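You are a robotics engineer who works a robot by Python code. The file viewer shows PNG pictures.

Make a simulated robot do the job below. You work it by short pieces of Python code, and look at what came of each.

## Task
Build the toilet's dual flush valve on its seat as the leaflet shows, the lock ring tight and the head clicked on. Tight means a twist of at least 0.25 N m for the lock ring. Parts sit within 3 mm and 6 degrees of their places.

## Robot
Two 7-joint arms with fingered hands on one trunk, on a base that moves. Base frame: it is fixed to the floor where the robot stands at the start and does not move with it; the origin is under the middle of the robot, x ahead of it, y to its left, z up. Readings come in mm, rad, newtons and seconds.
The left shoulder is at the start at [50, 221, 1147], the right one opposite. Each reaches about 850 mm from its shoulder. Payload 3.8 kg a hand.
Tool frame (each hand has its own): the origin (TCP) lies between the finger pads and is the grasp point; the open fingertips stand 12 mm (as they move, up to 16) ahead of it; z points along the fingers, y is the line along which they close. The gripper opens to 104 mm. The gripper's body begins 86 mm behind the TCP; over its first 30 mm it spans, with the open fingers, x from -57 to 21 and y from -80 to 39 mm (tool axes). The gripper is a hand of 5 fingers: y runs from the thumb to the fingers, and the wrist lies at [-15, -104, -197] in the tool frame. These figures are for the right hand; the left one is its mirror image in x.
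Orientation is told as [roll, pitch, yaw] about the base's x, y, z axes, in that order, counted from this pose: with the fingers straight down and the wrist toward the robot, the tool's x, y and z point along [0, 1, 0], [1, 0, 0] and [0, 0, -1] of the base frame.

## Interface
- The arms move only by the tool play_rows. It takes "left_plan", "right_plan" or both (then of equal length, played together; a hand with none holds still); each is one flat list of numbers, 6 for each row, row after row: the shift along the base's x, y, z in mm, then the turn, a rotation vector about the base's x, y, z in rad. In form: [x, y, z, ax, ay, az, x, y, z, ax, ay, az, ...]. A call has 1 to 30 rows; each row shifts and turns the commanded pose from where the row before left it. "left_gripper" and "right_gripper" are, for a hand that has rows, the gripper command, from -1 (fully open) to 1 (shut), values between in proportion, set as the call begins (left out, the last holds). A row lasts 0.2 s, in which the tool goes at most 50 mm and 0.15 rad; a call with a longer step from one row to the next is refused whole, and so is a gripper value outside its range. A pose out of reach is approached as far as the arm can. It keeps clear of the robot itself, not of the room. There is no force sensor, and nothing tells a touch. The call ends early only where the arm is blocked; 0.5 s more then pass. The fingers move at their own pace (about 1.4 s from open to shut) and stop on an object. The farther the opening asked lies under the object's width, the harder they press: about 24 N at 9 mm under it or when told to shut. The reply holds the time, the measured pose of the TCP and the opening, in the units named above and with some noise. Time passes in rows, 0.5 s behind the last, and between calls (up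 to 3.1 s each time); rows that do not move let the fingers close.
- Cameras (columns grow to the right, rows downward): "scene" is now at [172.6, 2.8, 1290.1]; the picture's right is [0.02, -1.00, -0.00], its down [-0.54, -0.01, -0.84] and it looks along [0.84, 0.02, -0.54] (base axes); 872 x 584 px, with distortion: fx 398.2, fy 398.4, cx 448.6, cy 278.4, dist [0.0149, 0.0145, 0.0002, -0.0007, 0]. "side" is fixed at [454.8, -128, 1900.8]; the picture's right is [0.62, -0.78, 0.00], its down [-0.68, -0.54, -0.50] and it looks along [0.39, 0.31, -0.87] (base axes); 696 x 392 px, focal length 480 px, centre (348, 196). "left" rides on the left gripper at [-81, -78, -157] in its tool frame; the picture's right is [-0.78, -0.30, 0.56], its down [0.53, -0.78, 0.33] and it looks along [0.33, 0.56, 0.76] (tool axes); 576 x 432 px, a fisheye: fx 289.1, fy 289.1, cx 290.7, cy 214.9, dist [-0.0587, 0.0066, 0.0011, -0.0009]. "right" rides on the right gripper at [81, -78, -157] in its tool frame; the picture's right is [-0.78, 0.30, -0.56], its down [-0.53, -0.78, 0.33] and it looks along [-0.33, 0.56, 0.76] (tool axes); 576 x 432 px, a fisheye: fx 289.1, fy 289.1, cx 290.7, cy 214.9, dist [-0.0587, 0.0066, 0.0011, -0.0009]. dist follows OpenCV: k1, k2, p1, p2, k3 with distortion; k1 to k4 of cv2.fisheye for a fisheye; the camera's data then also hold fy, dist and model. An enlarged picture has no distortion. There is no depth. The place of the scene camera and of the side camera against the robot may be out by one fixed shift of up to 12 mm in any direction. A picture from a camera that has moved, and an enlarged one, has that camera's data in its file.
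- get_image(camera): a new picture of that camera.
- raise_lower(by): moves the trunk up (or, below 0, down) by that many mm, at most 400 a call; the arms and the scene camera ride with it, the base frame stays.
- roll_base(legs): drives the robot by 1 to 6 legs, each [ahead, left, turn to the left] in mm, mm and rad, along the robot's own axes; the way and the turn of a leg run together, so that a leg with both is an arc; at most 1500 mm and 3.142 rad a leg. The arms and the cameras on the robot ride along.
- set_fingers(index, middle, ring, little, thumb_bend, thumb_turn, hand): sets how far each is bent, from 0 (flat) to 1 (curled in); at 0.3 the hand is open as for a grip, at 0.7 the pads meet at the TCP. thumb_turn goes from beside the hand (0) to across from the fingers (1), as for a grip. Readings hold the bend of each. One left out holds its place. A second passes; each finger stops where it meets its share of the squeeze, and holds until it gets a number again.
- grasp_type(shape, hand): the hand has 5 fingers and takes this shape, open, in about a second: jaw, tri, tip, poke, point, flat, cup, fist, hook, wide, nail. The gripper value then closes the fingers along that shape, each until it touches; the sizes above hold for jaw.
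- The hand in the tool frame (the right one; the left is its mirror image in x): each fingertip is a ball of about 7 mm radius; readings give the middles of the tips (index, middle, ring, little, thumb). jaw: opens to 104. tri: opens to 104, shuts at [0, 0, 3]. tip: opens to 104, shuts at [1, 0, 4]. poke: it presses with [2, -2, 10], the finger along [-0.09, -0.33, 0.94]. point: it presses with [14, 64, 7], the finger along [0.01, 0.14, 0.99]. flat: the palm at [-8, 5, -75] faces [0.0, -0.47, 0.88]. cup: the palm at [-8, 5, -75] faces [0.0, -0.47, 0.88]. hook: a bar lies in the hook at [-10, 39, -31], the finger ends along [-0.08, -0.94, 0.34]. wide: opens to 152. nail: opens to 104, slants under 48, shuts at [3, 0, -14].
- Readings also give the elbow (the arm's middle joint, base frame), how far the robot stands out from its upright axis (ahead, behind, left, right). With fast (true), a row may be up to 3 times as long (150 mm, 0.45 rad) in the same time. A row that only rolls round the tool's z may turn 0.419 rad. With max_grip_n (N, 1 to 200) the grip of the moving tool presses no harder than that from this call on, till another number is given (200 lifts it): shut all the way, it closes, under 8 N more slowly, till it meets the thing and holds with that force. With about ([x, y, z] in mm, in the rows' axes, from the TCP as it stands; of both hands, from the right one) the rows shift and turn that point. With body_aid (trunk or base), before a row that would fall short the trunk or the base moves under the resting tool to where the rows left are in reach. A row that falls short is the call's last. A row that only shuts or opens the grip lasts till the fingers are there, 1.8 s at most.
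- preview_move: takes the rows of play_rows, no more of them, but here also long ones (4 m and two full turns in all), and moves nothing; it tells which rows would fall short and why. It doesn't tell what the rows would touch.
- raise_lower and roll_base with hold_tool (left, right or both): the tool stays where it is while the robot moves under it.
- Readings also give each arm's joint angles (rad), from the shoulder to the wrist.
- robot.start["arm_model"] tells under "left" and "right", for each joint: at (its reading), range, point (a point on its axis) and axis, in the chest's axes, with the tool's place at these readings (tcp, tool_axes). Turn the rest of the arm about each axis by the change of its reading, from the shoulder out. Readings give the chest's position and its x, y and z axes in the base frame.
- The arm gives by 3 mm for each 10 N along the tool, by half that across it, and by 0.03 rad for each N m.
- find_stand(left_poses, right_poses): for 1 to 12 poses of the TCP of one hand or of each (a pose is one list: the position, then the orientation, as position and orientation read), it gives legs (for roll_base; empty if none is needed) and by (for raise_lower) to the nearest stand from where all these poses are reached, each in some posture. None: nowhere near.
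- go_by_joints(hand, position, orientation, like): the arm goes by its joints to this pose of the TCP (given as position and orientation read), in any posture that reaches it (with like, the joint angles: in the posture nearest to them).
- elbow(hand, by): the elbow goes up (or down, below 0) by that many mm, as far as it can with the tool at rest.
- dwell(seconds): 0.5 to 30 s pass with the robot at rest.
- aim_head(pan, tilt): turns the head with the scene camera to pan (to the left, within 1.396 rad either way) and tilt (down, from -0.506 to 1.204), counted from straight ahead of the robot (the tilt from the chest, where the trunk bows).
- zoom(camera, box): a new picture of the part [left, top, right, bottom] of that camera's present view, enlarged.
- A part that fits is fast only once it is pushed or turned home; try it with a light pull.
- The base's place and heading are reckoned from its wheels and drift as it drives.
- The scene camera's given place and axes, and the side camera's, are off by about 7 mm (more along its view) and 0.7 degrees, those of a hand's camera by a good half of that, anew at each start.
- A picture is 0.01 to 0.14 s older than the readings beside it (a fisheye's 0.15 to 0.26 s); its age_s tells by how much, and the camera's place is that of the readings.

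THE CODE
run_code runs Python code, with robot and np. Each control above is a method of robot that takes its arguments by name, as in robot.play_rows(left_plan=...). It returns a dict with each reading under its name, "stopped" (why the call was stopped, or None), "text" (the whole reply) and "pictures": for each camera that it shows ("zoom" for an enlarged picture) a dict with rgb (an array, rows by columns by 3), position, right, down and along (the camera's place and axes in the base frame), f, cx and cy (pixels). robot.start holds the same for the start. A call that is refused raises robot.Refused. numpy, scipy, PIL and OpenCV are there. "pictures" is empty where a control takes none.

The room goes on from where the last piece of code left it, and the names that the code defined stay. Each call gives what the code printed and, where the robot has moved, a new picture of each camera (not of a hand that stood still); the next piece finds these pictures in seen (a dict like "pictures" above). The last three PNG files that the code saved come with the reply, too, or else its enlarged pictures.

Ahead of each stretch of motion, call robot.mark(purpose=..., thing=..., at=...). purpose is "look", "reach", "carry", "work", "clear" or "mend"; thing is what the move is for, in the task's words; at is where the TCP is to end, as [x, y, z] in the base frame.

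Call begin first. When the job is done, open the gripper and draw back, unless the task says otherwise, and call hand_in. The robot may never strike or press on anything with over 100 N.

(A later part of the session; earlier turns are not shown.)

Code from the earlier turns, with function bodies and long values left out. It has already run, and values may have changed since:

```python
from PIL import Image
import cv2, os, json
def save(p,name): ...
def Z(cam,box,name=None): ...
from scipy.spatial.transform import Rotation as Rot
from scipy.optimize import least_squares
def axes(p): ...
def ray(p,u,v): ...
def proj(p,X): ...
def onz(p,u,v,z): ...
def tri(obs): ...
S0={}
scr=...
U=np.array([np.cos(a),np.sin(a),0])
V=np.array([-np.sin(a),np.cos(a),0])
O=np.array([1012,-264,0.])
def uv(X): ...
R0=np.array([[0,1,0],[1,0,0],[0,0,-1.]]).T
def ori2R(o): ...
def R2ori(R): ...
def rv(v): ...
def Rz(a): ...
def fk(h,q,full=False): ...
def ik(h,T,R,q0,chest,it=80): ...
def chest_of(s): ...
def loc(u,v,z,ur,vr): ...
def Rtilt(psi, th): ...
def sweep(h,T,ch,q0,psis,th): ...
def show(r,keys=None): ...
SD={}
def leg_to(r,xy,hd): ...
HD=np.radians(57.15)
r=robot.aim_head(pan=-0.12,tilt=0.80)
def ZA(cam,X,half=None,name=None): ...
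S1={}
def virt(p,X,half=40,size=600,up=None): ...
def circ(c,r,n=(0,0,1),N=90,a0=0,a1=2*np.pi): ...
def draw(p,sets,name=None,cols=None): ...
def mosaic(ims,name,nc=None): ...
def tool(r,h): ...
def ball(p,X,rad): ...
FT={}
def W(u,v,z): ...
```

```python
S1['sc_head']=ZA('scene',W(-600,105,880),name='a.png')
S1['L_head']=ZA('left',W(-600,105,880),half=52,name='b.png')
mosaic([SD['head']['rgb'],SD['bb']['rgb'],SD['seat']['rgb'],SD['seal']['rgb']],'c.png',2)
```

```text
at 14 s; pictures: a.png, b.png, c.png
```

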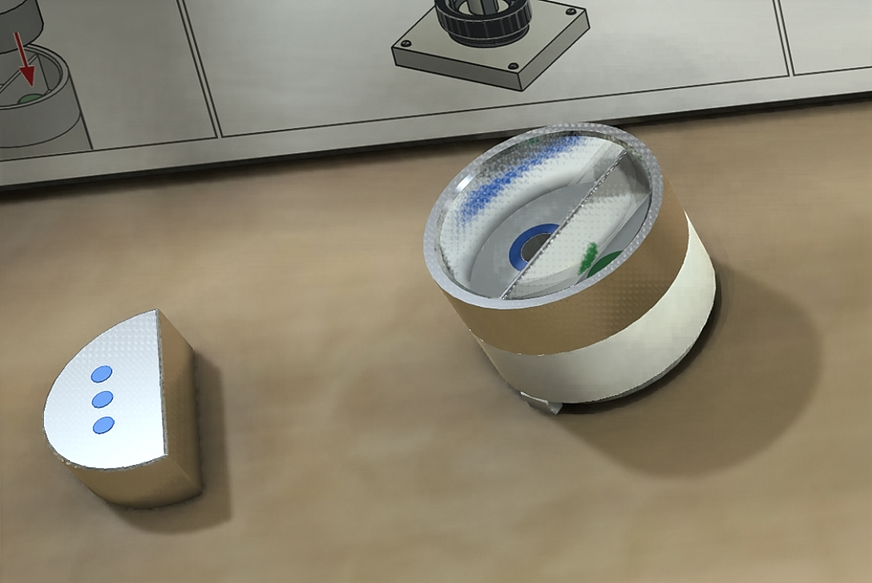

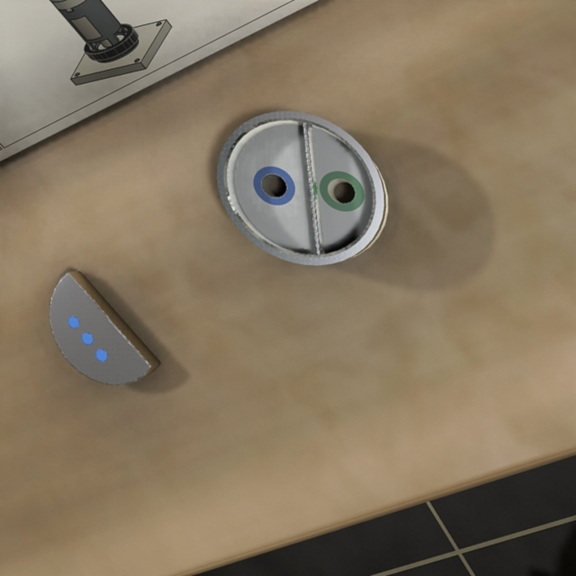

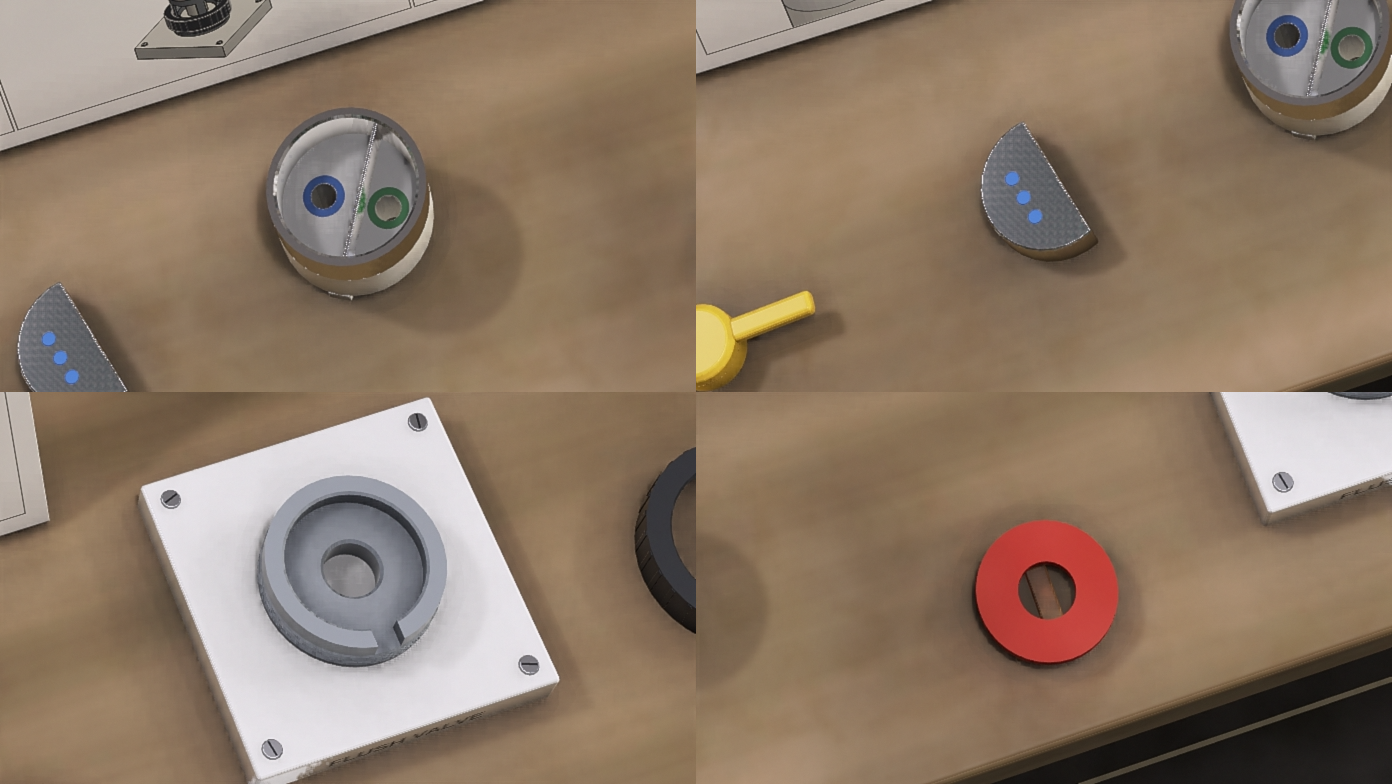

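```python
def corr(p,x):
    q=dict(p);A=axes(p).T
    q['position']=np.array(p['position'],float)+A@x[:3];B=A@rv(x[3:6]);q['right'],q['down'],q['along']=B.T
    return q
def wcorr(p,dx,dr,c):
    q=dict(p);Rr=rv(dr);q['position']=Rr@(np.array(p['position'])-c)+c+dx
    q['right'],q['down'],q['along']=(Rr@axes(p).T).T;return q
OBS=[] # (picture, camera, group, landmark,u,v)
def add(p,cam,grp,**k):
    for n,(u,v) in k.items(): OBS.append((p,cam,grp,n,u,v))
add(S1['sc'],'scene','s1',BL=(153,174),BR=(513,134),FL=(192,480),FR=(591,431.5),brass=(329,7))
add(S1['R'],'right','r1',BL=(339,92),BR=(511,169),FL=(164.5,256.5),FR=(393,327.5),brass=(507.5,65.5))
add(S1['L'],'left','l1',BL=(231,287),BR=(455,176),FL=(436,438),brass=(237,163.5),rodG=(178,8))
add(SD['seat'],'side','sd',BL=(170.5,106),BR=(418,29),FL=(272,356),FR=(529,272))
add(S1['sc_rack'],'scene','s1',rodG=(313,278),rodB=(436,268),rackFR=(539,401),rackFL=(4,453))
add(S1['R_rack'],'right','r1',rodG=(252,231),rodB=(348,293),rackFR=(368,414))
add(SD['rods'],'side','sd',rodG=(292,187),rodB=(383,161),rackFR=(460,232),rackFL=(62,349))
add(S1['sc_head'],'scene','s1',d1=(101.5,374),d2=(102.5,399.5),d3=(103.5,425))
add(S1['L_head'],'left','l1',d1=(73.5,322),d2=(87.5,338.5),d3=(101.5,355),hb=(274,186),hg=(342,191))
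add(SD['bb'],'side','sd',d1=(316,178),d2=(327.5,197),d3=(339,216))
add(SD['head'],'side','sd',hb=(323.5,196),hg=(388.5,208))
add(S0['sd2'],'side','sd',brass=(221.5,333))
for k,o in scr.items():
    for a_,u,v in o:
        if a_=='L': add(S0['L'],'left','l0',**{k:(u,v)})
        if a_=='R': add(S0['R'],'right','r0',**{k:(u,v)})
add(S0['R'],'right','r0',brass=(209,142))
TIPS=[]
for h,cl in [('right',{0:(263,250),1:(401,220),4:(237,228)}),('left',{0:(268,245),1:(110,216),4:(233,283)})]:
    T,R=tool(r,h);tips=np.array(r[h+'_fingertips'])@R.T+T
    for i,(u,v) in cl.items():
        j=4 if i==4 else 0;q=virt(FT[h,j],tips[j],25,500);z=FT[h,j]
        o,d=ray(q,u,v);TIPS.append((z,h,tips[i],*proj(z,o+100*d)[0]))
SQ=dict(FL=(-1,-1),FR=(1,-1),BL=(-1,1),BR=(1,1))
def perp(p,X,u,v):
    o,d=ray(p,u,v);w=X-o;e=w-d*(w@d);return e,np.linalg.norm(w)
def BA(verbose=True):
    lms=sorted({o[3] for o in OBS}-set(SQ));grs=sorted({o[2] for o in OBS if o[1] in('left','right')})
    init=[tri([(o[0],o[4],o[5]) for o in OBS if o[3]==n])[0] for n in lms]
    dirs=[axes(o[0])@ray(o[0],o[4],o[5])[1] for o in OBS]
    cams=['left','right','scene','side']
    def unpack(x):
        M={c_:x[6*i:6*i+6] for i,c_ in enumerate(cams)};pl=x[24:29];od=x[29:32]
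        G={g:x[32+6*i:38+6*i] for i,g in enumerate(grs)};k=32+6*len(grs)
        Lm={n:x[k+3*i:k+3*i+3] for i,n in enumerate(lms)}
        for n,(a_,b_) in SQ.items(): Lm[n]=pl[:3]+Rz(pl[3])@np.array([a_,b_,0])*pl[4]
        return M,pl,od,G,Lm
    def res(x,rep=False):
        M,pl,od,G,Lm=unpack(x);out=[]
        for (p,cam,g,n,u,v),dc in zip(OBS,dirs):
            q=corr(p,M[cam])
            if g in G: q=corr(q,G[g])
            if g in('l0','r0'): q=wcorr(q,np.r_[od[:2],0],[0,0,od[2]],np.array([500,0,0.]))
            d=axes(q).T@dc;w=Lm[n]-q['position'];e=w-d*(w@d);s=0.1+np.linalg.norm(w)*0.0004
            out+=list(e/s)
            if rep and np.linalg.norm(e)>0.6: print(g,n,round(np.linalg.norm(e),2),end='; ')
        for z,h,X,u,v in TIPS: out+=list(perp(corr(z,M[h]),X,u,v)[0]/1.0)
        for c_,sp,sr in [('left',3,.005),('right',3,.005),('scene',9,.01),('side',15,.015)]: out+=list(M[c_][:3]/sp)+list(M[c_][3:]/sr)
        for g in G: out+=list(G[g][:3]/.8)+list(G[g][3:]/.002)
        out+=[od[0]/15,od[1]/15,od[2]/.02,(pl[4]-52)/1.0]
        return np.array(out)
    x0=np.r_[np.zeros(24),862,-33,878,np.radians(-33),52,0,0,0,np.zeros(6*len(grs)),np.ravel(init)]
    s=least_squares(res,x0,x_scale='jac',loss='soft_l1',f_scale=2);res(s.x,verbose)
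    sig=np.sqrt(np.diag(np.linalg.inv(s.jac.T@s.jac)))
    M,pl,od,G,Lm=unpack(s.x)
    if verbose:
        print('\ncost',s.cost,'plate',pl[:3],np.degrees(pl[3]),pl[4],'sig',sig[24:29],'odo',od[:2],od[2])
        for c_ in cams: print(c_,M[c_][:3],M[c_][3:]*1000)
        for g in G: print(g,G[g][:3],G[g][3:]*1000)
    return M,pl,G,Lm
M,PL,G,LM=BA()
for n,X in LM.items(): print(n,X,Rz(-PL[3])@(X-PL[:3]))
```

```text
cost 18.501242077787296 plate [846.48 -17.67 879.01] -32.38543969577189 51.087382258820455 sig [1.34 1.23 3.12 0.   0.27] odo [-8.43  7.06] 0.0076535677168605085
left [-0.19  0.29  9.19] [-5.28 -3.63  4.54]
right [-0.16 -1.78 -5.89] [-4.96 -0.09  4.68]
scene [ 1.51 -2.2  -3.66] [ 0.25 -6.35 10.13]
side [-11.82   1.88   1.58] [ -4.58 -14.42 -12.38]
l0 [ 0.07  0.29 -0.02] [-1.02  0.48  0.27]
l1 [0.16 0.23 0.47] [-0.47 -0.8   0.23]
r0 [ 0.27 -0.23 -0.05] [-0.13 -0.06  0.72]
r1 [ 0.34  0.02 -0.2 ] [-0.45  0.86 -0.09]
brass [914.46  75.21 872.67] [  7.65 114.84  -6.35]
d1 [492.1  190.57 879.1 ] [-410.8   -13.96    0.08]
d2 [490.06 182.71 879.16] [-408.31  -21.69    0.14]
d3 [488.04 175.03 879.14] [-405.9   -29.26    0.13]
hb [589.29 147.36 889.64] [-305.58    1.61   10.63]
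hg [600.96 126.89 888.43] [-284.76   -9.43    9.42]
rackFL [899.85 175.36 862.9 ] [-58.32 191.6  -16.12]
rackFR [1049.18   80.96  862.16] [118.34 191.86 -16.86]
rodB [1031.57  114.71  905.75] [ 85.39 210.92  26.74]
rodG [997.7  136.12 906.79] [ 45.33 210.86  27.77]
FL [775.98 -33.45 879.01] [-51.09 -51.09   0.  ]
FR [862.26 -88.18 879.01] [ 51.09 -51.09   0.  ]
BL [830.7   52.83 879.01] [-51.09  51.09   0.  ]
BR [916.99  -1.89 879.01] [51.09 51.09  0.  ]
at 14 s; pictures: none, as the robot has not moved
```

```python
from scipy.ndimage import map_coordinates, gaussian_filter
def C(p,g=None,cam=None):
    cam=cam or p.get('cam') or 'side'
    q=corr(p,M[cam])
    if g in G: q=corr(q,G[g])
    return q
def TF(u,v,z): X=PL[:3]+Rz(PL[3])@np.array([u,v,0.]);X[2]=z;return X
def FT_(X): d=Rz(-PL[3])@(np.array(X)-PL[:3]);d[2]=X[2];return d
def edges(p,pts,tang,srch,sm=0.8,pol=None):
    if '_g' not in p: p['_g']=gaussian_filter(np.asarray(p['rgb']).astype(float),(sm,sm,0))
    im=p['_g'];a=proj(p,pts);b=proj(p,pts+tang*0.1);t=b-a;t/=np.linalg.norm(t,axis=1)[:,None]+1e-9;n=np.c_[-t[:,1],t[:,0]]
    ss=np.arange(-srch-1,srch+1.01,0.5);xy=a[:,None,:]+n[:,None,:]*ss[None,:,None]
    pr=np.stack([map_coordinates(im[...,k],[xy[...,1],xy[...,0]],order=1,mode='nearest') for k in range(3)],-1)
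    g=np.linalg.norm(pr[:,2:]-pr[:,:-2],axis=2);s2=ss[1:-1]
    gw=g*np.exp(-0.5*(s2/(srch*0.9))**2)
    i=np.clip(gw.argmax(1),1,len(s2)-2);k=np.arange(len(pts));y0,y1,y2=g[k,i-1],g[k,i],g[k,i+1]
    off=s2[i]+np.clip(0.25*(y0-y2)/(y0-2*y1+y2-1e-9),-.5,.5)
    H,Wd=im.shape[:2];ok=(y1>2.5)&(a[:,0]>3)&(a[:,0]<Wd-3)&(a[:,1]>3)&(a[:,1]<H-3)&(y1>=y0)&(y1>=y2)
    return a+n*off[:,None],n,ok
def pxmm(p,X):
    a=np.array(X)-p['position'];e=np.cross(a,[0.3,0.5,0.1]);e/=np.linalg.norm(e);e2=np.cross(a/np.linalg.norm(a),e);q=proj(p,[X,X+e,X+e2])
    return (np.linalg.norm(q[1]-q[0])+np.linalg.norm(q[2]-q[0]))/2
def fit(model,x0,prior=None,srch=(2.5,1.2,0.6,0.4),rep=True):
    # model(x) -> list of (picture, points along a curve)
    x=np.array(x0,float)
    for s_ in srch:
        E=[]
        for p,pts in model(x):
            k=pxmm(p,pts.mean(0));E.append(edges(p,pts,np.gradient(pts,axis=0)/np.linalg.norm(np.gradient(pts,axis=0),axis=1)[:,None],max(s_*k,1.5))+(k,))
        def res(x):
            o=[(((proj(p,pts)-e)*n).sum(1)/k/0.1)[ok] for (p,pts),(e,n,ok,k) in zip(model(x),E)]
            if prior is not None: o.append(np.array(prior(x),float)*3)
            return np.concatenate(o)
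        s=least_squares(res,x,loss='cauchy',f_scale=max(1.0,s_*2),x_scale='jac');x=s.x
    if rep:
        rs=[np.abs((((proj(p,pts)-e)*n).sum(1)/k)[ok]) for (p,pts),(e,n,ok,k) in zip(model(x),E)]
        print('fit med',[(round(float(np.median(a_)),2) if len(a_) else None,len(a_)) for a_ in rs])
    return x
def view(model,x,name,half=45,size=500,X=None,nc=None,extra=None):
    ps=[];
    for p,pts in model(x):
        for e in ps:
            if e[0] is p: e[1].append(pts);break
        else: ps.append((p,[pts]))
    ims=[]
    for p,ss in ps:
        q=virt(p,np.vstack(ss).mean(0) if X is None else X,half,size);ims.append(draw(q,[s_[::2] for s_ in ss]+(extra or [])))
    mosaic(ims,name,nc or min(len(ims),3))
pS=[C(S1['sc'],'s1'),C(S1['R'],'r1'),C(S1['L'],'l1'),C(SD['seat'])]
X,e=tri([(pS[0],364,252),(pS[1],352,203),(pS[3],353,564-392)]);print(X,e,FT_(X))
def mseat(x):
    o=[]
    for p in pS: o+=[(p,circ(x[:3],x[3])),(p,circ(x[:3],x[4]))]
    return o
xs=fit(mseat,[*X,32.5,26]);print(FT_(xs[:3]),xs[3:]);view(mseat,xs,'a.png',nc=2)
S1['sc_seal']=ZA('scene',W(-393,56,870));S1['L_seal']=ZA('left',W(-393,56,870))
pE=[C(S1['sc_seal']),C(S1['L_seal'],'l1'),C(SD['seal'])]
def cent(p,cond):
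    im=np.asarray(p['rgb']).astype(int);m=cond(im[...,0],im[...,1],im[...,2]).astype(np.uint8)
    cs=max(cv2.findContours(m,cv2.RETR_EXTERNAL,cv2.CHAIN_APPROX_NONE)[0],key=cv2.contourArea);mo=cv2.moments(cv2.convexHull(cs));return mo['m10']/mo['m00'],mo['m01']/mo['m00']
red=lambda R_,G_,B_:(R_>2.2*G_)&(R_>120)
X,e=tri([(p,*cent(p,red)) for p in pE]);print(FT_(X),e)
def mseal(x):
    o=[]
    for p in pE: o+=[(p,circ(x[:3],x[3])),(p,circ(x[:3],x[4]))]
    return o
xe=fit(mseal,[*X,24,9.5]);print(FT_(xe[:3]),xe[3:]);view(mseal,xe,'b.png',half=35)
```

```text
[844.76 -18.82 900.56] [0.9, 0.4, 0.8] [ -0.85  -1.89 900.56]
fit med [(0.17, 29), (0.04, 62), (0.22, 36), (0.26, 23), (0.12, 30), (0.1, 50), (0.14, 54), (0.05, 50)]
[ -0.05  -0.08 899.3 ] [33.7  26.19]
[-145.49  -60.93  872.45] [0.2, 0.2, 0.3]
fit med [(0.06, 75), (0.07, 67), (0.08, 63), (0.08, 66), (0.05, 59), (0.06, 69)]
[-145.64  -60.2   872.9 ] [25.54 10.43]
at 14 s; pictures: a.png, b.png
```

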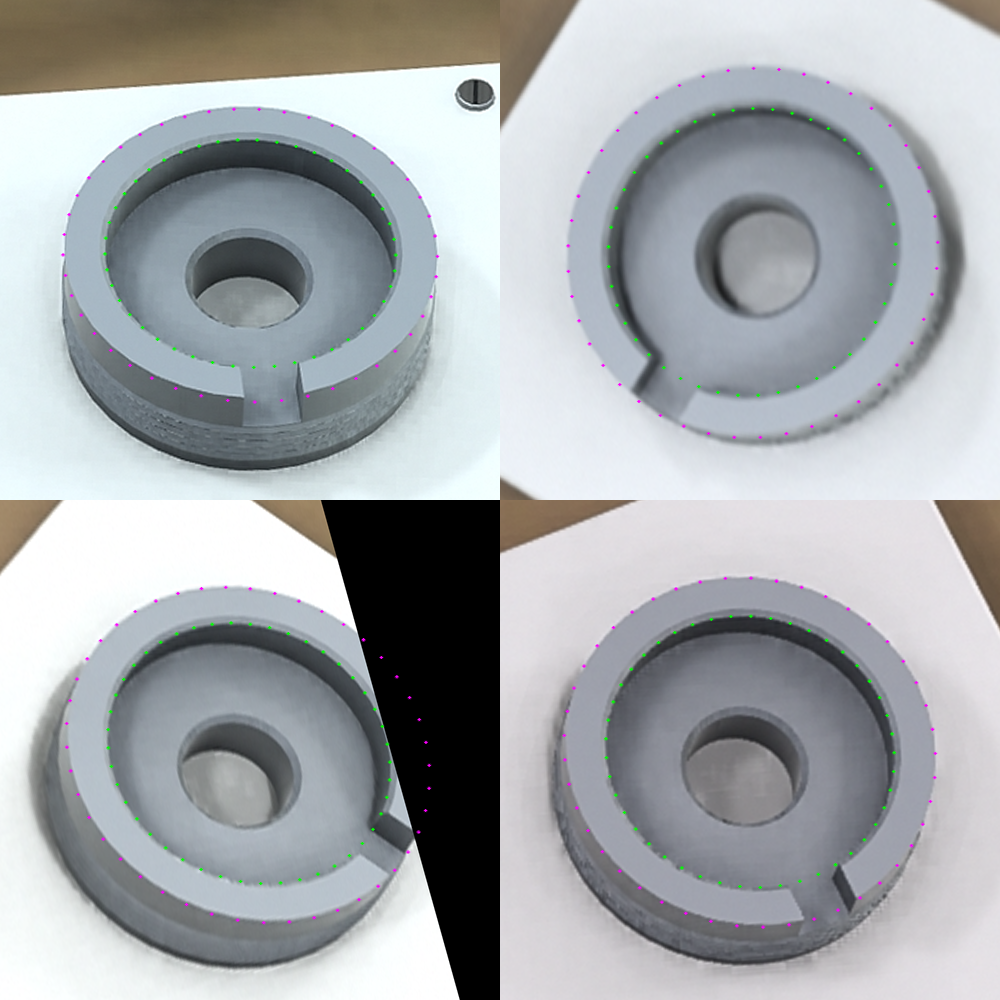

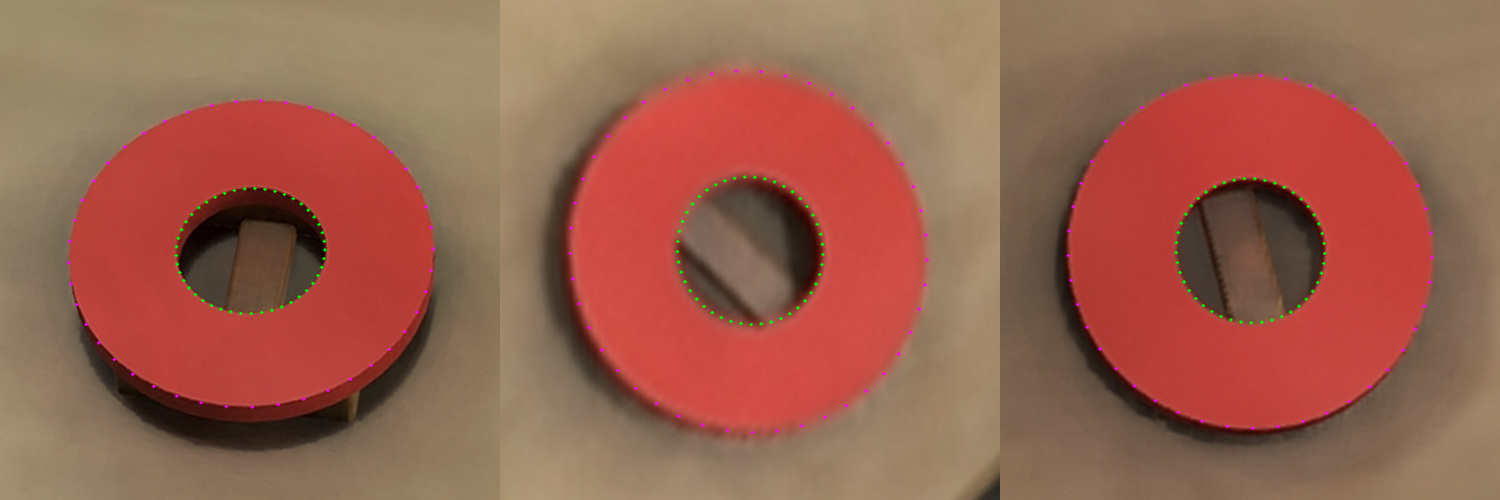

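```python
from scipy.spatial.transform import Slerp
CMD={h:tool(r,h) for h in('left','right')}
YAW=PL[3]+np.pi/2
def RD(psi=0,th=0,h='right',pitch=0): # psi: yaw from table-ahead (deg); th: index side up (deg); pitch about tool x
    return Rz(YAW+np.radians(psi))@R0@rv([0,np.radians(th)*(1 if h=='right' else -1),0])@rv([np.radians(pitch),0,0])
def plan(h,wps,vmax=42,acc=14,vend=3,blend=25,wmax=0.135):
    P_=[CMD[h][0]]+[np.array(w[0],float) for w in wps];Rs=[CMD[h][1]]
    for w in wps: Rs.append(Rs[-1] if w[1] is None else w[1])
    K=vmax/wmax
    L_=[max(np.linalg.norm(P_[i+1]-P_[i]),K*np.linalg.norm(Rot.from_matrix(Rs[i+1]@Rs[i].T).as_rotvec()),1e-6) for i in range(len(wps))]
    S=np.r_[0,np.cumsum(L_)];sl=Slerp(S,Rot.from_matrix(np.array(Rs)));P_=np.array(P_)
    lin=lambda s:np.array([np.interp(s,S,P_[:,k]) for k in range(3)])
    def pos(s):
        for i in range(1,len(S)-1):
            b=min(blend,L_[i-1]/2,L_[i]/2)
            if abs(s-S[i])<b:
                t=(s-S[i]+b)/(2*b);return (1-t)**2*lin(S[i]-b)+2*t*(1-t)*P_[i]+t*t*lin(S[i]+b)
        return lin(s)
    n=1
    while True:
        v=np.minimum(np.minimum(acc*(np.arange(n)+.7),vend+acc*np.arange(n)[::-1]),vmax)
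        if v.sum()>=S[-1]: break
        n+=1
    ss=np.minimum(np.cumsum(v)*S[-1]/v.sum(),S[-1]);rows=[];p0,r0=CMD[h]
    for s in ss:
        p1,r1=pos(s),sl(s).as_matrix();rows.append(np.r_[p1-p0,Rot.from_matrix(r1@r0.T).as_rotvec()]);p0,r0=p1,r1
    return np.array(rows)
LOG=[]
def play(left=None,right=None,lg=None,rg=None,quiet=False,**kw):
    global r
    d={k:np.array(v,float).reshape(-1,6) for k,v in(('left',left),('right',right)) if v is not None};n=max(len(v) for v in d.values())
    d={k:np.r_[v,np.zeros((n-len(v),6))] for k,v in d.items()}
    for i in range(0,n,30):
        a_={k+'_plan':[float(x) for x in v[i:i+30].ravel()] for k,v in d.items()}
        if lg is not None:a_['left_gripper']=float(lg)
        if rg is not None:a_['right_gripper']=float(rg)
        r=robot.play_rows(**a_,**kw);LOG.append({k:v for k,v in r.items() if k!='pictures'})
        for k,v in d.items():
            p0,r0=CMD[k]
            for w in v[i:i+30]: p0=p0+w[:3];r0=rv(w[3:])@r0
            CMD[k]=(p0,r0)
        if r['stopped']: print('STOPPED',r['stopped'],r['text'][:600]);break
    if not quiet:
        for k in d: state(k)
    return r
def state(k):
    T,R=tool(r,k);print(k,'at',FT_(T),'cmd',FT_(CMD[k][0]),'rot err',Rz(-PL[3])@Rot.from_matrix(R@CMD[k][1].T).as_rotvec()*1000,'open',r[k+'_opening'],'t',r['clock'])
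def prev(**d):
    o=robot.preview_move(**{k+'_plan':[float(x) for x in np.ravel(v[:30])] for k,v in d.items()});print(o['text'][:400])
def gv(w): return 1-2*w/104
def mark(pu,th,X): robot.mark(purpose=pu,thing=th,at=[round(float(x),1) for x in X])
SEAL=xe[:3].copy()
mark('reach','seal',SEAL)
r=robot.grasp_type(shape='tri',hand='left');print(r['left_fingertips'],r['left_bend'],r['left_opening'])
rows=plan('left',[(SEAL+[0,0,55],RD())]);prev(left=rows)
play(left=rows,lg=gv(70));print(r['left_fingertips'],r['left_bend'])
```

```text
[[-8.8, 58.4, 3.2], [8.9, 59.0, 4.3], [25.8, -6.5, -52.3], [37.3, -7.9, -55.9], [0.2, -58.5, 2.2]] [0.31, 0.3, 0.93, 0.92, 0.3, 0.97] 101.9
every row is in reach
left fingertips at the last pose, as now bent (base frame): [[729.0, 53.0, 925.0], [714.0, 64.0, 924.0], [665.0, 16.0, 980.0], [654.0, 21.0, 984.0], [659.0, -41.0, 926.0]]
left at [-144.79  -61.08  927.2 ] cmd [-145.64  -60.2   927.9 ] rot err [-2.    1.    0.44] open 70.1 t 17.2
[[-9.2, 42.2, 4.2], [8.6, 41.9, 4.4], [25.1, -7.5, -55.2], [36.4, -7.8, -62.2], [0.7, -43.4, 2.7]] [0.43, 0.43, 0.95, 0.96, 0.43, 0.99]
at 17 s; pictures: scene, left, side
```

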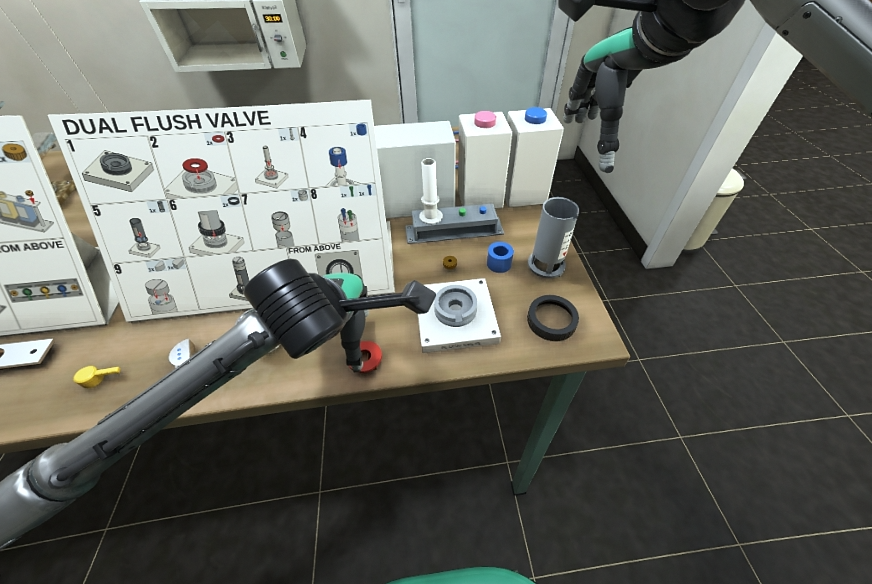

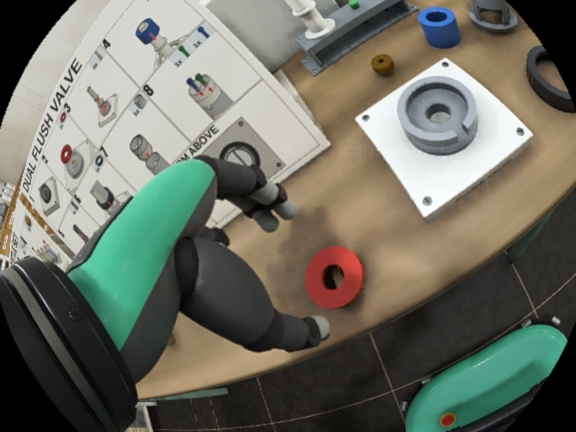

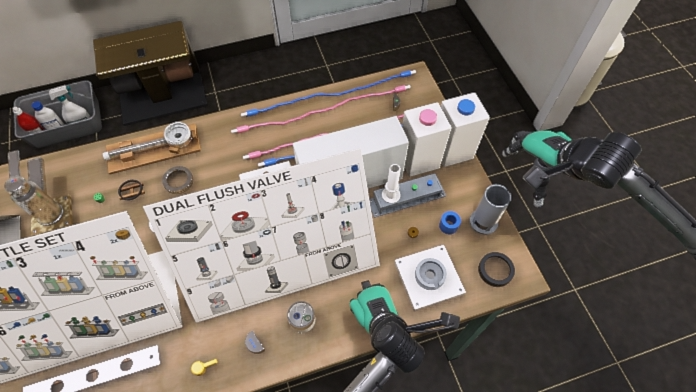

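```python
def ZC(cam,X,half=None,name=None,base=None):
    base=base or robot.get_image(camera=cam)['pictures'][cam]
    u,v=proj(corr(base,M[cam]),X)[0];H,W_=base['rgb'].shape[:2]
    if not(0<u<W_ and 0<v<H): return None
    if half is None: half={'scene':73,'side':58}.get(cam,48)
    hw=half;hh=half*H/W_ if cam in('scene','side') else half
    u=np.clip(u,hw,W_-hw);v=np.clip(v,hh,H-hh)
    p=Z(cam,[int(round(u-hw)),int(round(v-hh)),int(round(u+hw)),int(round(v+hh))],name);p['cam']=cam
    return p
def screw(p,X):
    q=virt(C(p),X,8,200);im=cv2.GaussianBlur(q['rgb'].astype(np.float32).mean(2),(0,0),1.0)
    wh=np.percentile(im,75);m=(im<wh*0.80).astype(np.uint8)
    m=cv2.morphologyEx(m,cv2.MORPH_CLOSE,np.ones((7,7),np.uint8))
    n,lab,stt,cen=cv2.connectedComponentsWithStats(m);pts=[]
    for i in range(1,n):
        x,y,w,h,A=stt[i]
        if x>0 and y>0 and x+w<200 and y+h<200 and A>30: pts.append(np.argwhere(lab==i)[:,::-1])
    if not pts or wh<150: return None,q['rgb']
    hull=cv2.convexHull(np.vstack(pts).astype(np.int32));mo=cv2.moments(hull)
    (_,_),(w,h),_=cv2.minAreaRect(hull)
    if mo['m00']<1500 or not 75<max(w,h)<108: return None,q['rgb']
    u,v=mo['m10']/mo['m00'],mo['m01']/mo['m00'];im2=q['rgb'].copy();cv2.polylines(im2,[hull],True,(255,0,255),1)
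    Y=onz(q,u,v,X[2]-0.5)+[0,0,0.5]
    return tuple(proj(C(p),Y)[0]),im2
def screws(cam,grp,name=None,store=True):
    base=robot.get_image(camera=cam)['pictures'][cam];ims=[];out=[]
    for n in SQ:
        p=ZC(cam,LM[n],base=base)
        if p is None: continue
        uv_,im=screw(p,LM[n]);ims.append(im)
        if uv_ is not None:
            out.append((p,cam,grp,n,*uv_));print(n,(FT_(onz(C(p),*uv_,LM[n][2]))-FT_(LM[n]))[:2],end=' ')
    print()
    if store: OBS.extend(out)
    if name and ims: mosaic(ims,name)
    return out
o=screws('left','l2','a.png')
T,R=tool(r,'left');tips=np.array(r['left_fingertips'])@R.T+T;ims=[];TV=[]
for cam,i in [('left',0),('left',4),('scene',4),('side',0),('right',0),('right',4)]:
    z=ZC(cam,tips[i])
    if z is None: print('none',cam,i);continue
    q=virt(C(z),tips[i],25,500);TV.append((z,q));ims.append(draw(q,[np.vstack([ball(q,t,7) for t in tips]),tips]))
mosaic(ims,'b.png',3)
pz=ZC('left',SEAL);q=virt(C(pz),SEAL,40,600);draw(q,[circ(SEAL,xe[3]),circ(SEAL,xe[4])],'c.png');
```

```text
FL [2.55 1.16] FR [2.94 1.29] BL [2.73 1.45] BR [3.1  1.53] 
none right 0
none right 4
at 17 s; pictures: a.png, b.png, c.png
```

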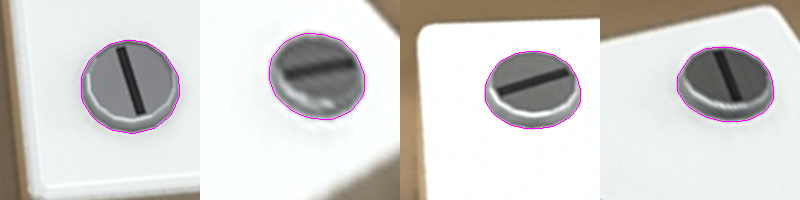

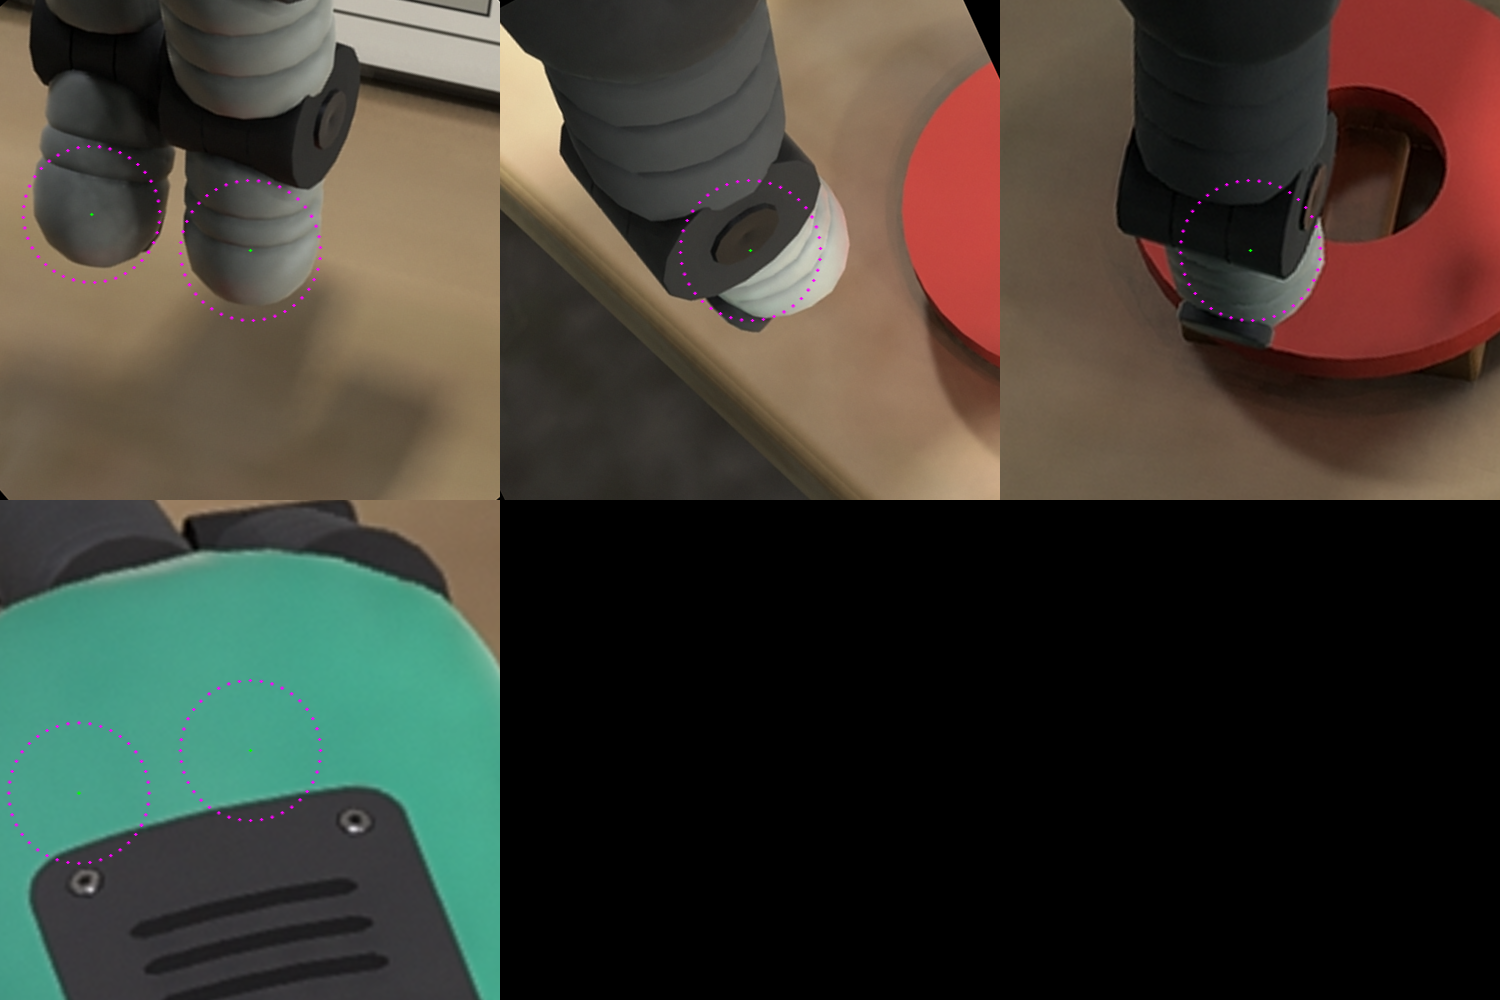

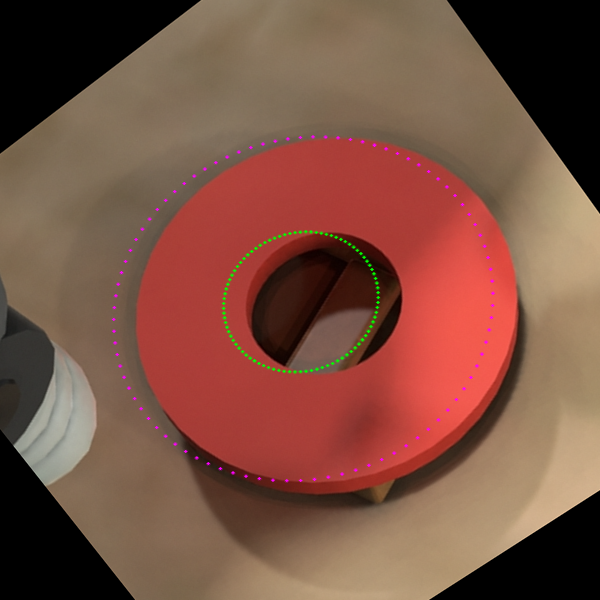

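```python
def addtip(z,q,X,u,v):
    o,d=ray(q,u,v);TIPS.append((z,z['cam'],X,*proj(C(z),o+100*d)[0]))
addtip(*TV[0],tips[0],252,238);addtip(*TV[0],tips[1],100,202);addtip(*TV[1],tips[4],278,245);addtip(*TV[2],tips[4],247,252)
def ellc(p,X,rad,g=None):
    q=C(p,g);x=fit(lambda x:[(q,circ([x[0],x[1],X[2]],x[2]))],[X[0],X[1],rad],srch=(4,2,1,.5),rep=False)
    return tuple(proj(q,[x[0],x[1],X[2]])[0])
add(pz,'left','l2',seal=ellc(pz,SEAL+[2,0,0],25.5));add(S1['sc_seal'],'scene','s1',seal=ellc(S1['sc_seal'],SEAL,25.5));add(S1['L_seal'],'left','l1',seal=ellc(S1['L_seal'],SEAL,25.5));add(SD['seal'],'side','sd',seal=ellc(SD['seal'],SEAL,25.5))
M,PL,G,LM=BA()
pE=[C(S1['sc_seal']),C(S1['L_seal'],'l1'),C(SD['seal']),C(pz,'l2')]
xe=fit(mseal,[*LM['seal'],25.5,10.4]);print(xe,FT_(xe[:3]))
pS=[C(S1['sc'],'s1'),C(S1['R'],'r1'),C(S1['L'],'l1'),C(SD['seat']),C(ZC('left',PL[:3]+[0,0,20]),'l2')]
xs=fit(mseat,[*(PL[:3]+[0,0,20.3]),33.7,26.2]);print(xs,FT_(xs[:3]));view(mseat,xs,'a.png',nc=3)
print(FT_(CMD['left'][0]),FT_(tool(r,'left')[0]))
```

```text
cost 24.905560790106122 plate [847.25 -17.73 878.77] -32.3320896902448 51.13296790620807 sig [0.85 0.95 1.69 0.   0.17] odo [-7.88  6.59] 0.0074729464901319076
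left [-0.11  1.12  9.25] [-5.61 -4.22  3.52]
right [-0.12 -1.62 -5.8 ] [-4.26  0.08  3.96]
scene [ 1.62 -2.09 -3.64] [ 0.7  -5.68  8.59]
side [-12.48   2.67   1.57] [ -3.66 -13.63 -13.85]
l0 [ 0.06  0.17 -0.08] [-0.72  0.57  0.1 ]
l1 [ 0.45 -0.21  0.47] [ 0.32 -0.21 -0.55]
l2 [-0.67  0.75  0.21] [-1.41 -1.38  0.58]
r0 [ 0.18 -0.21 -0.08] [-0.1 -0.4  0.6]
r1 [ 0.66 -0.02 -0.16] [-0.36  1.52 -0.11]
fit med [(0.1, 70), (0.08, 57), (0.08, 63), (0.08, 66), (0.05, 60), (0.05, 63), (0.04, 70), (0.03, 78)]
[692.02   9.33 872.2   25.56  10.46] [-145.63  -60.15  872.2 ]
fit med [(0.15, 28), (0.04, 50), (0.25, 56), (0.26, 22), (0.14, 30), (0.11, 49), (0.08, 54), (0.05, 50), (0.18, 28), (0.04, 73)]
[847.14 -17.76 899.15  33.78  26.18] [ -0.07  -0.09 899.15]
[-146.37  -60.42  927.9 ] [-145.52  -61.3   927.2 ]
at 17 s; pictures: a.png
```

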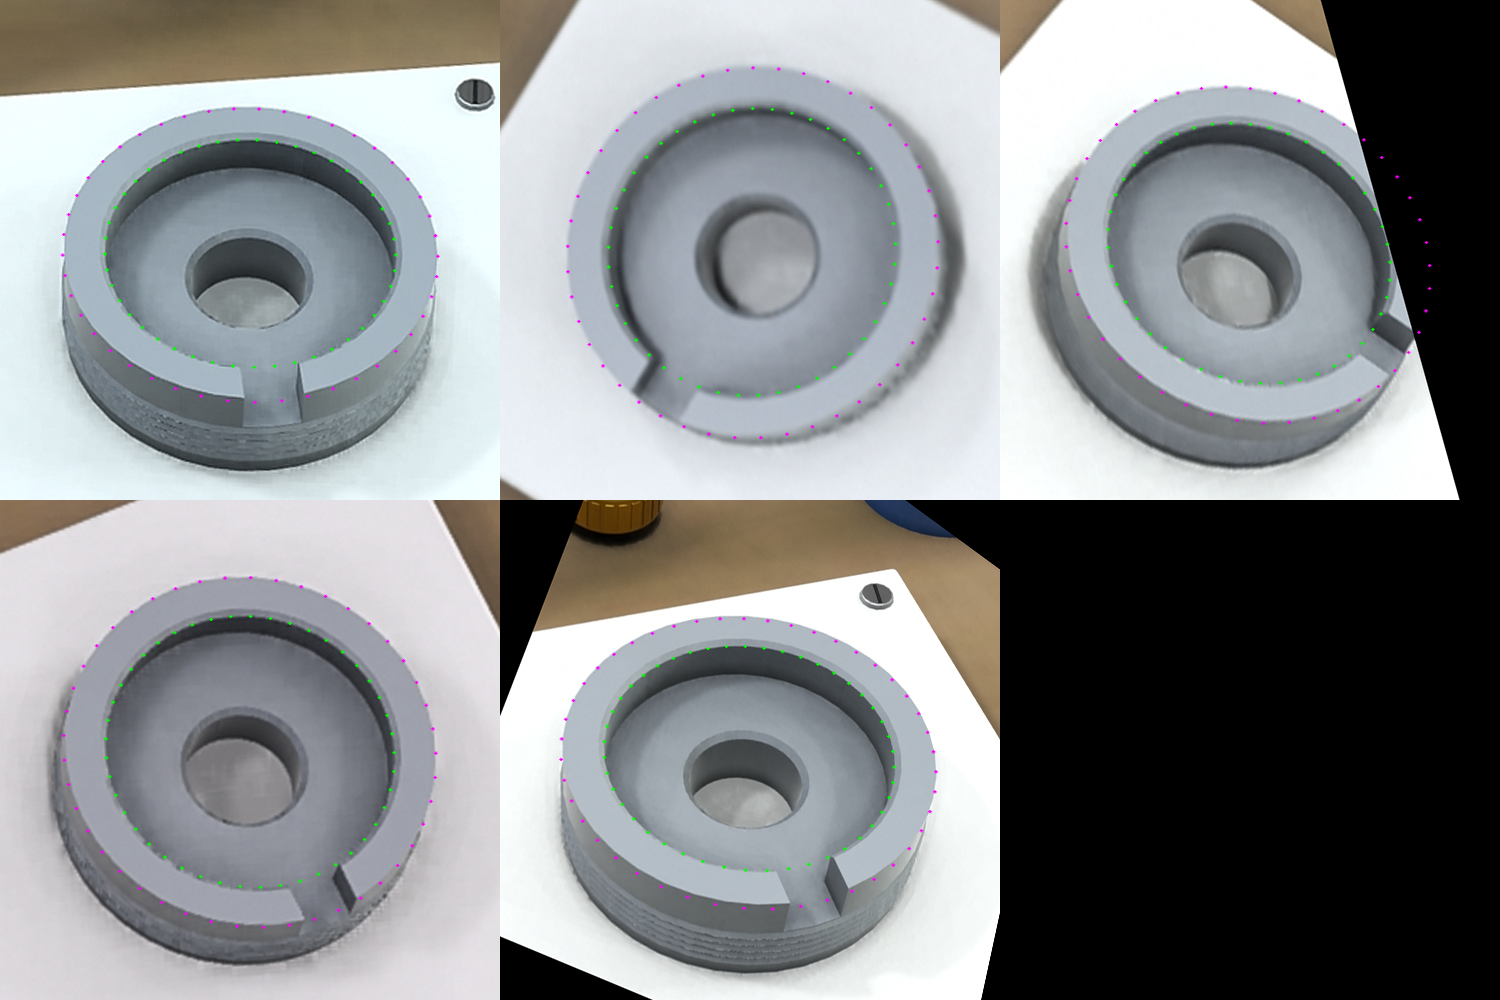

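```python
SEAL=xe[:3].copy();YAW=PL[3]+np.pi/2
g=SEAL+[0,0,2.3];mark('reach','seal',g)
play(left=plan('left',[(g,RD())],vmax=25,acc=10),lg=gv(66))
play(left=np.zeros((1,6)),lg=1,max_grip_n=8);print(r['left_fingertips'],r['left_bend'])
z=ZC('left',SEAL,half=75);q=virt(C(z),SEAL,48,700);z2=ZC('scene',SEAL);q2=virt(C(z2),SEAL,48,700)
mosaic([draw(q,[circ(SEAL,xe[3])]),draw(q2,[circ(SEAL,xe[3])])],'a.png')
```

```text
left at [-145.64  -60.55  874.5 ] cmd [-145.63  -60.15  874.5 ] rot err [-2.   1.  -0.5] open 66.2 t 18.5
left at [-145.73  -60.6   874.9 ] cmd [-145.63  -60.15  874.5 ] rot err [-2.   1.  -0.5] open 46.4 t 19.8
[[-8.6, 28.1, 4.0], [8.3, 29.6, 3.6], [24.8, -7.8, -56.2], [36.4, -8.4, -63.0], [-0.1, -32.3, 3.2]] [0.53, 0.53, 0.96, 0.97, 0.5, 1.0]
at 20 s; pictures: scene, left, side, a.png
```

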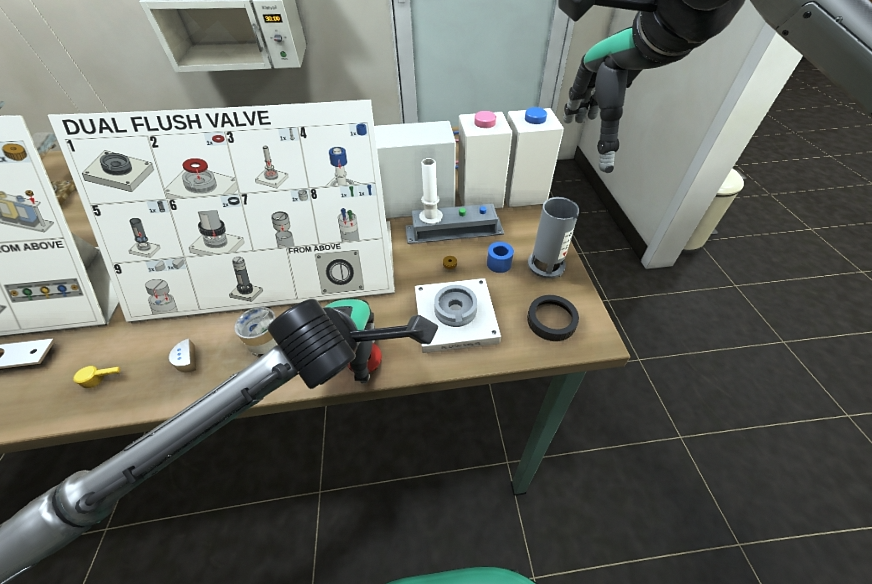

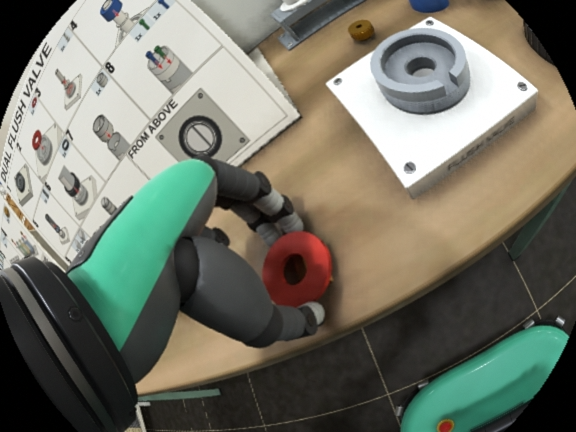

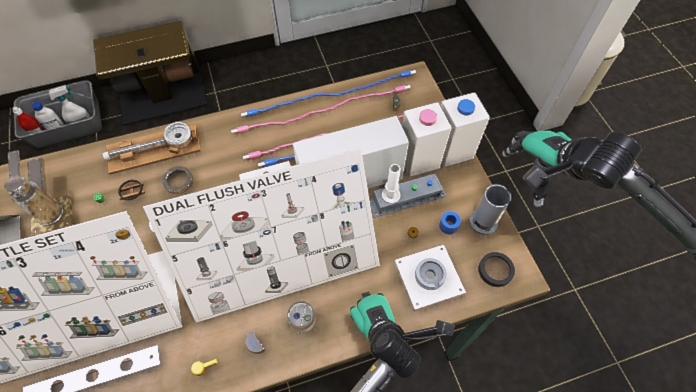

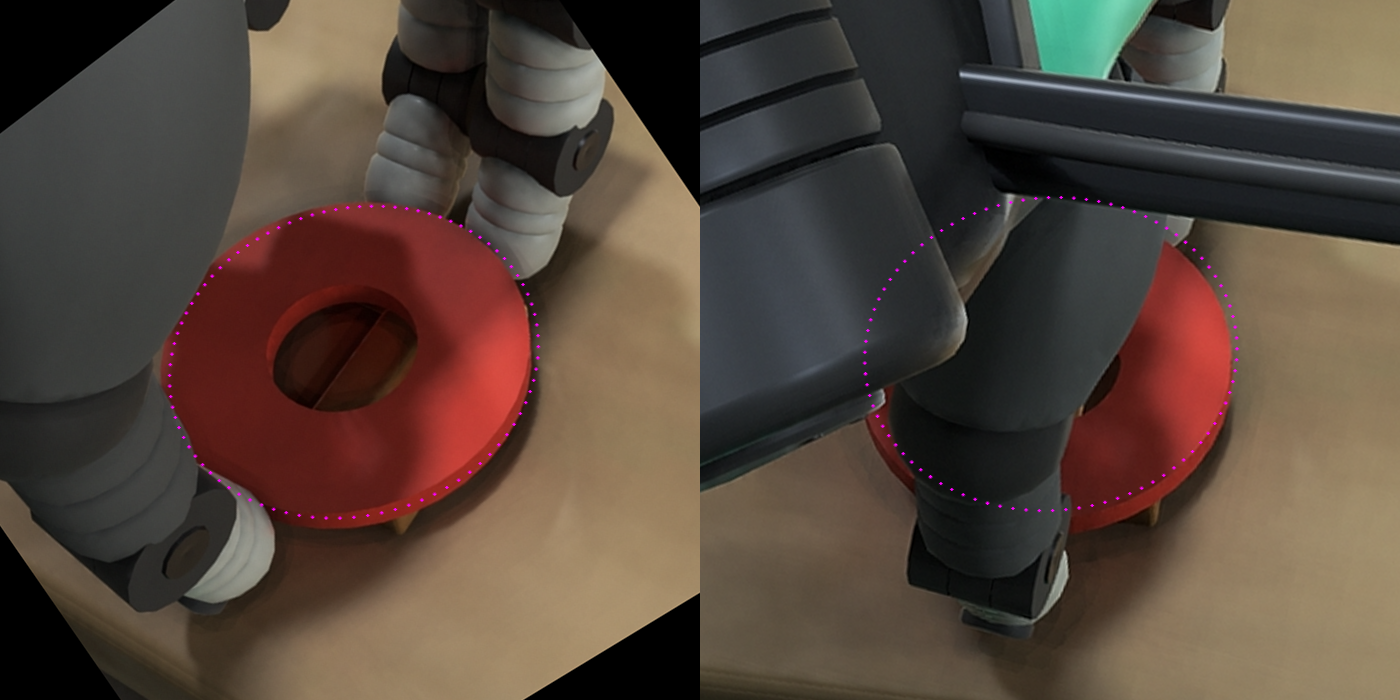

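```python
g=TF(0,1,918);mark('carry','seal',TF(0,0,911))
play(left=plan('left',[(CMD['left'][0]+[0,0,52],None),(TF(0,1,928),None),(g,None)],vmax=32,acc=10,blend=30))
print(r['left_fingertips'])
cnt=[3]
def localize(cam,name=None):
    # small pose correction of the present picture of this camera, from the plate's screws
    o=screws(cam,cam[0]+'x',name,store=False)
    if not o: return np.zeros(6)
    sp,sr=(1.2,.003) if cam!='side' else (.3,.0003)
    s=least_squares(lambda x:np.r_[np.concatenate([perp(corr(C(p),x),LM[n],u,v)[0]/0.12 for p,_,_,n,u,v in o]),x[:3]/sp,x[3:]/sr],np.zeros(6),loss='soft_l1',f_scale=2,x_scale=[1,1,1,.002,.002,.002])
    print(cam,'loc',len(o),s.x[:3],s.x[3:]*1000,'cost',round(s.cost,1));return s.x
def shots(cams,X,half=None):
    out={}
    for cam in cams:
        x=localize(cam);z=ZC(cam,X,half=(half or {}).get(cam))
        if z is not None: out[cam]=corr(C(z),x)
    return out
X=CMD['left'][0]+[0,0,-2]
sh=shots(['left','right','scene'],X-[0,0,8],{'left':80})
mosaic([draw(virt(p,X-[0,0,8],50,600),[circ(X,25.5),circ(xs[:3],33.7)]) for p in sh.values()],'a.png')
```

```text
left at [ -0.64   0.93 917.4 ] cmd [ -0.   1. 918.] rot err [-2.   1.  -0.5] open 43.2 t 22.5
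[[-8.5, 28.1, 4.2], [9.5, 28.4, 4.6], [26.0, -5.1, -65.4], [36.6, -6.2, -69.0], [-0.1, -32.3, 3.2]]
FL [-2.99  1.15] BL [-2.08  0.69] BR [-2.43  1.18] 
left loc 3 [ 3.33  0.02 -1.36] [ 2.19 -4.89 -1.13] cost 8.8
BR [-0.41 -0.21] 
right loc 1 [0.18 0.02 0.12] [ 0.    0.57 -0.09] cost 0.0
FL [ 0.04 -0.01] BR [ 0.07 -0.25] 
scene loc 2 [-0.01  0.09 -0.22] [ 0.29 -0.2  -1.02] cost 0.1
at 23 s; pictures: scene, left, side, a.png
```

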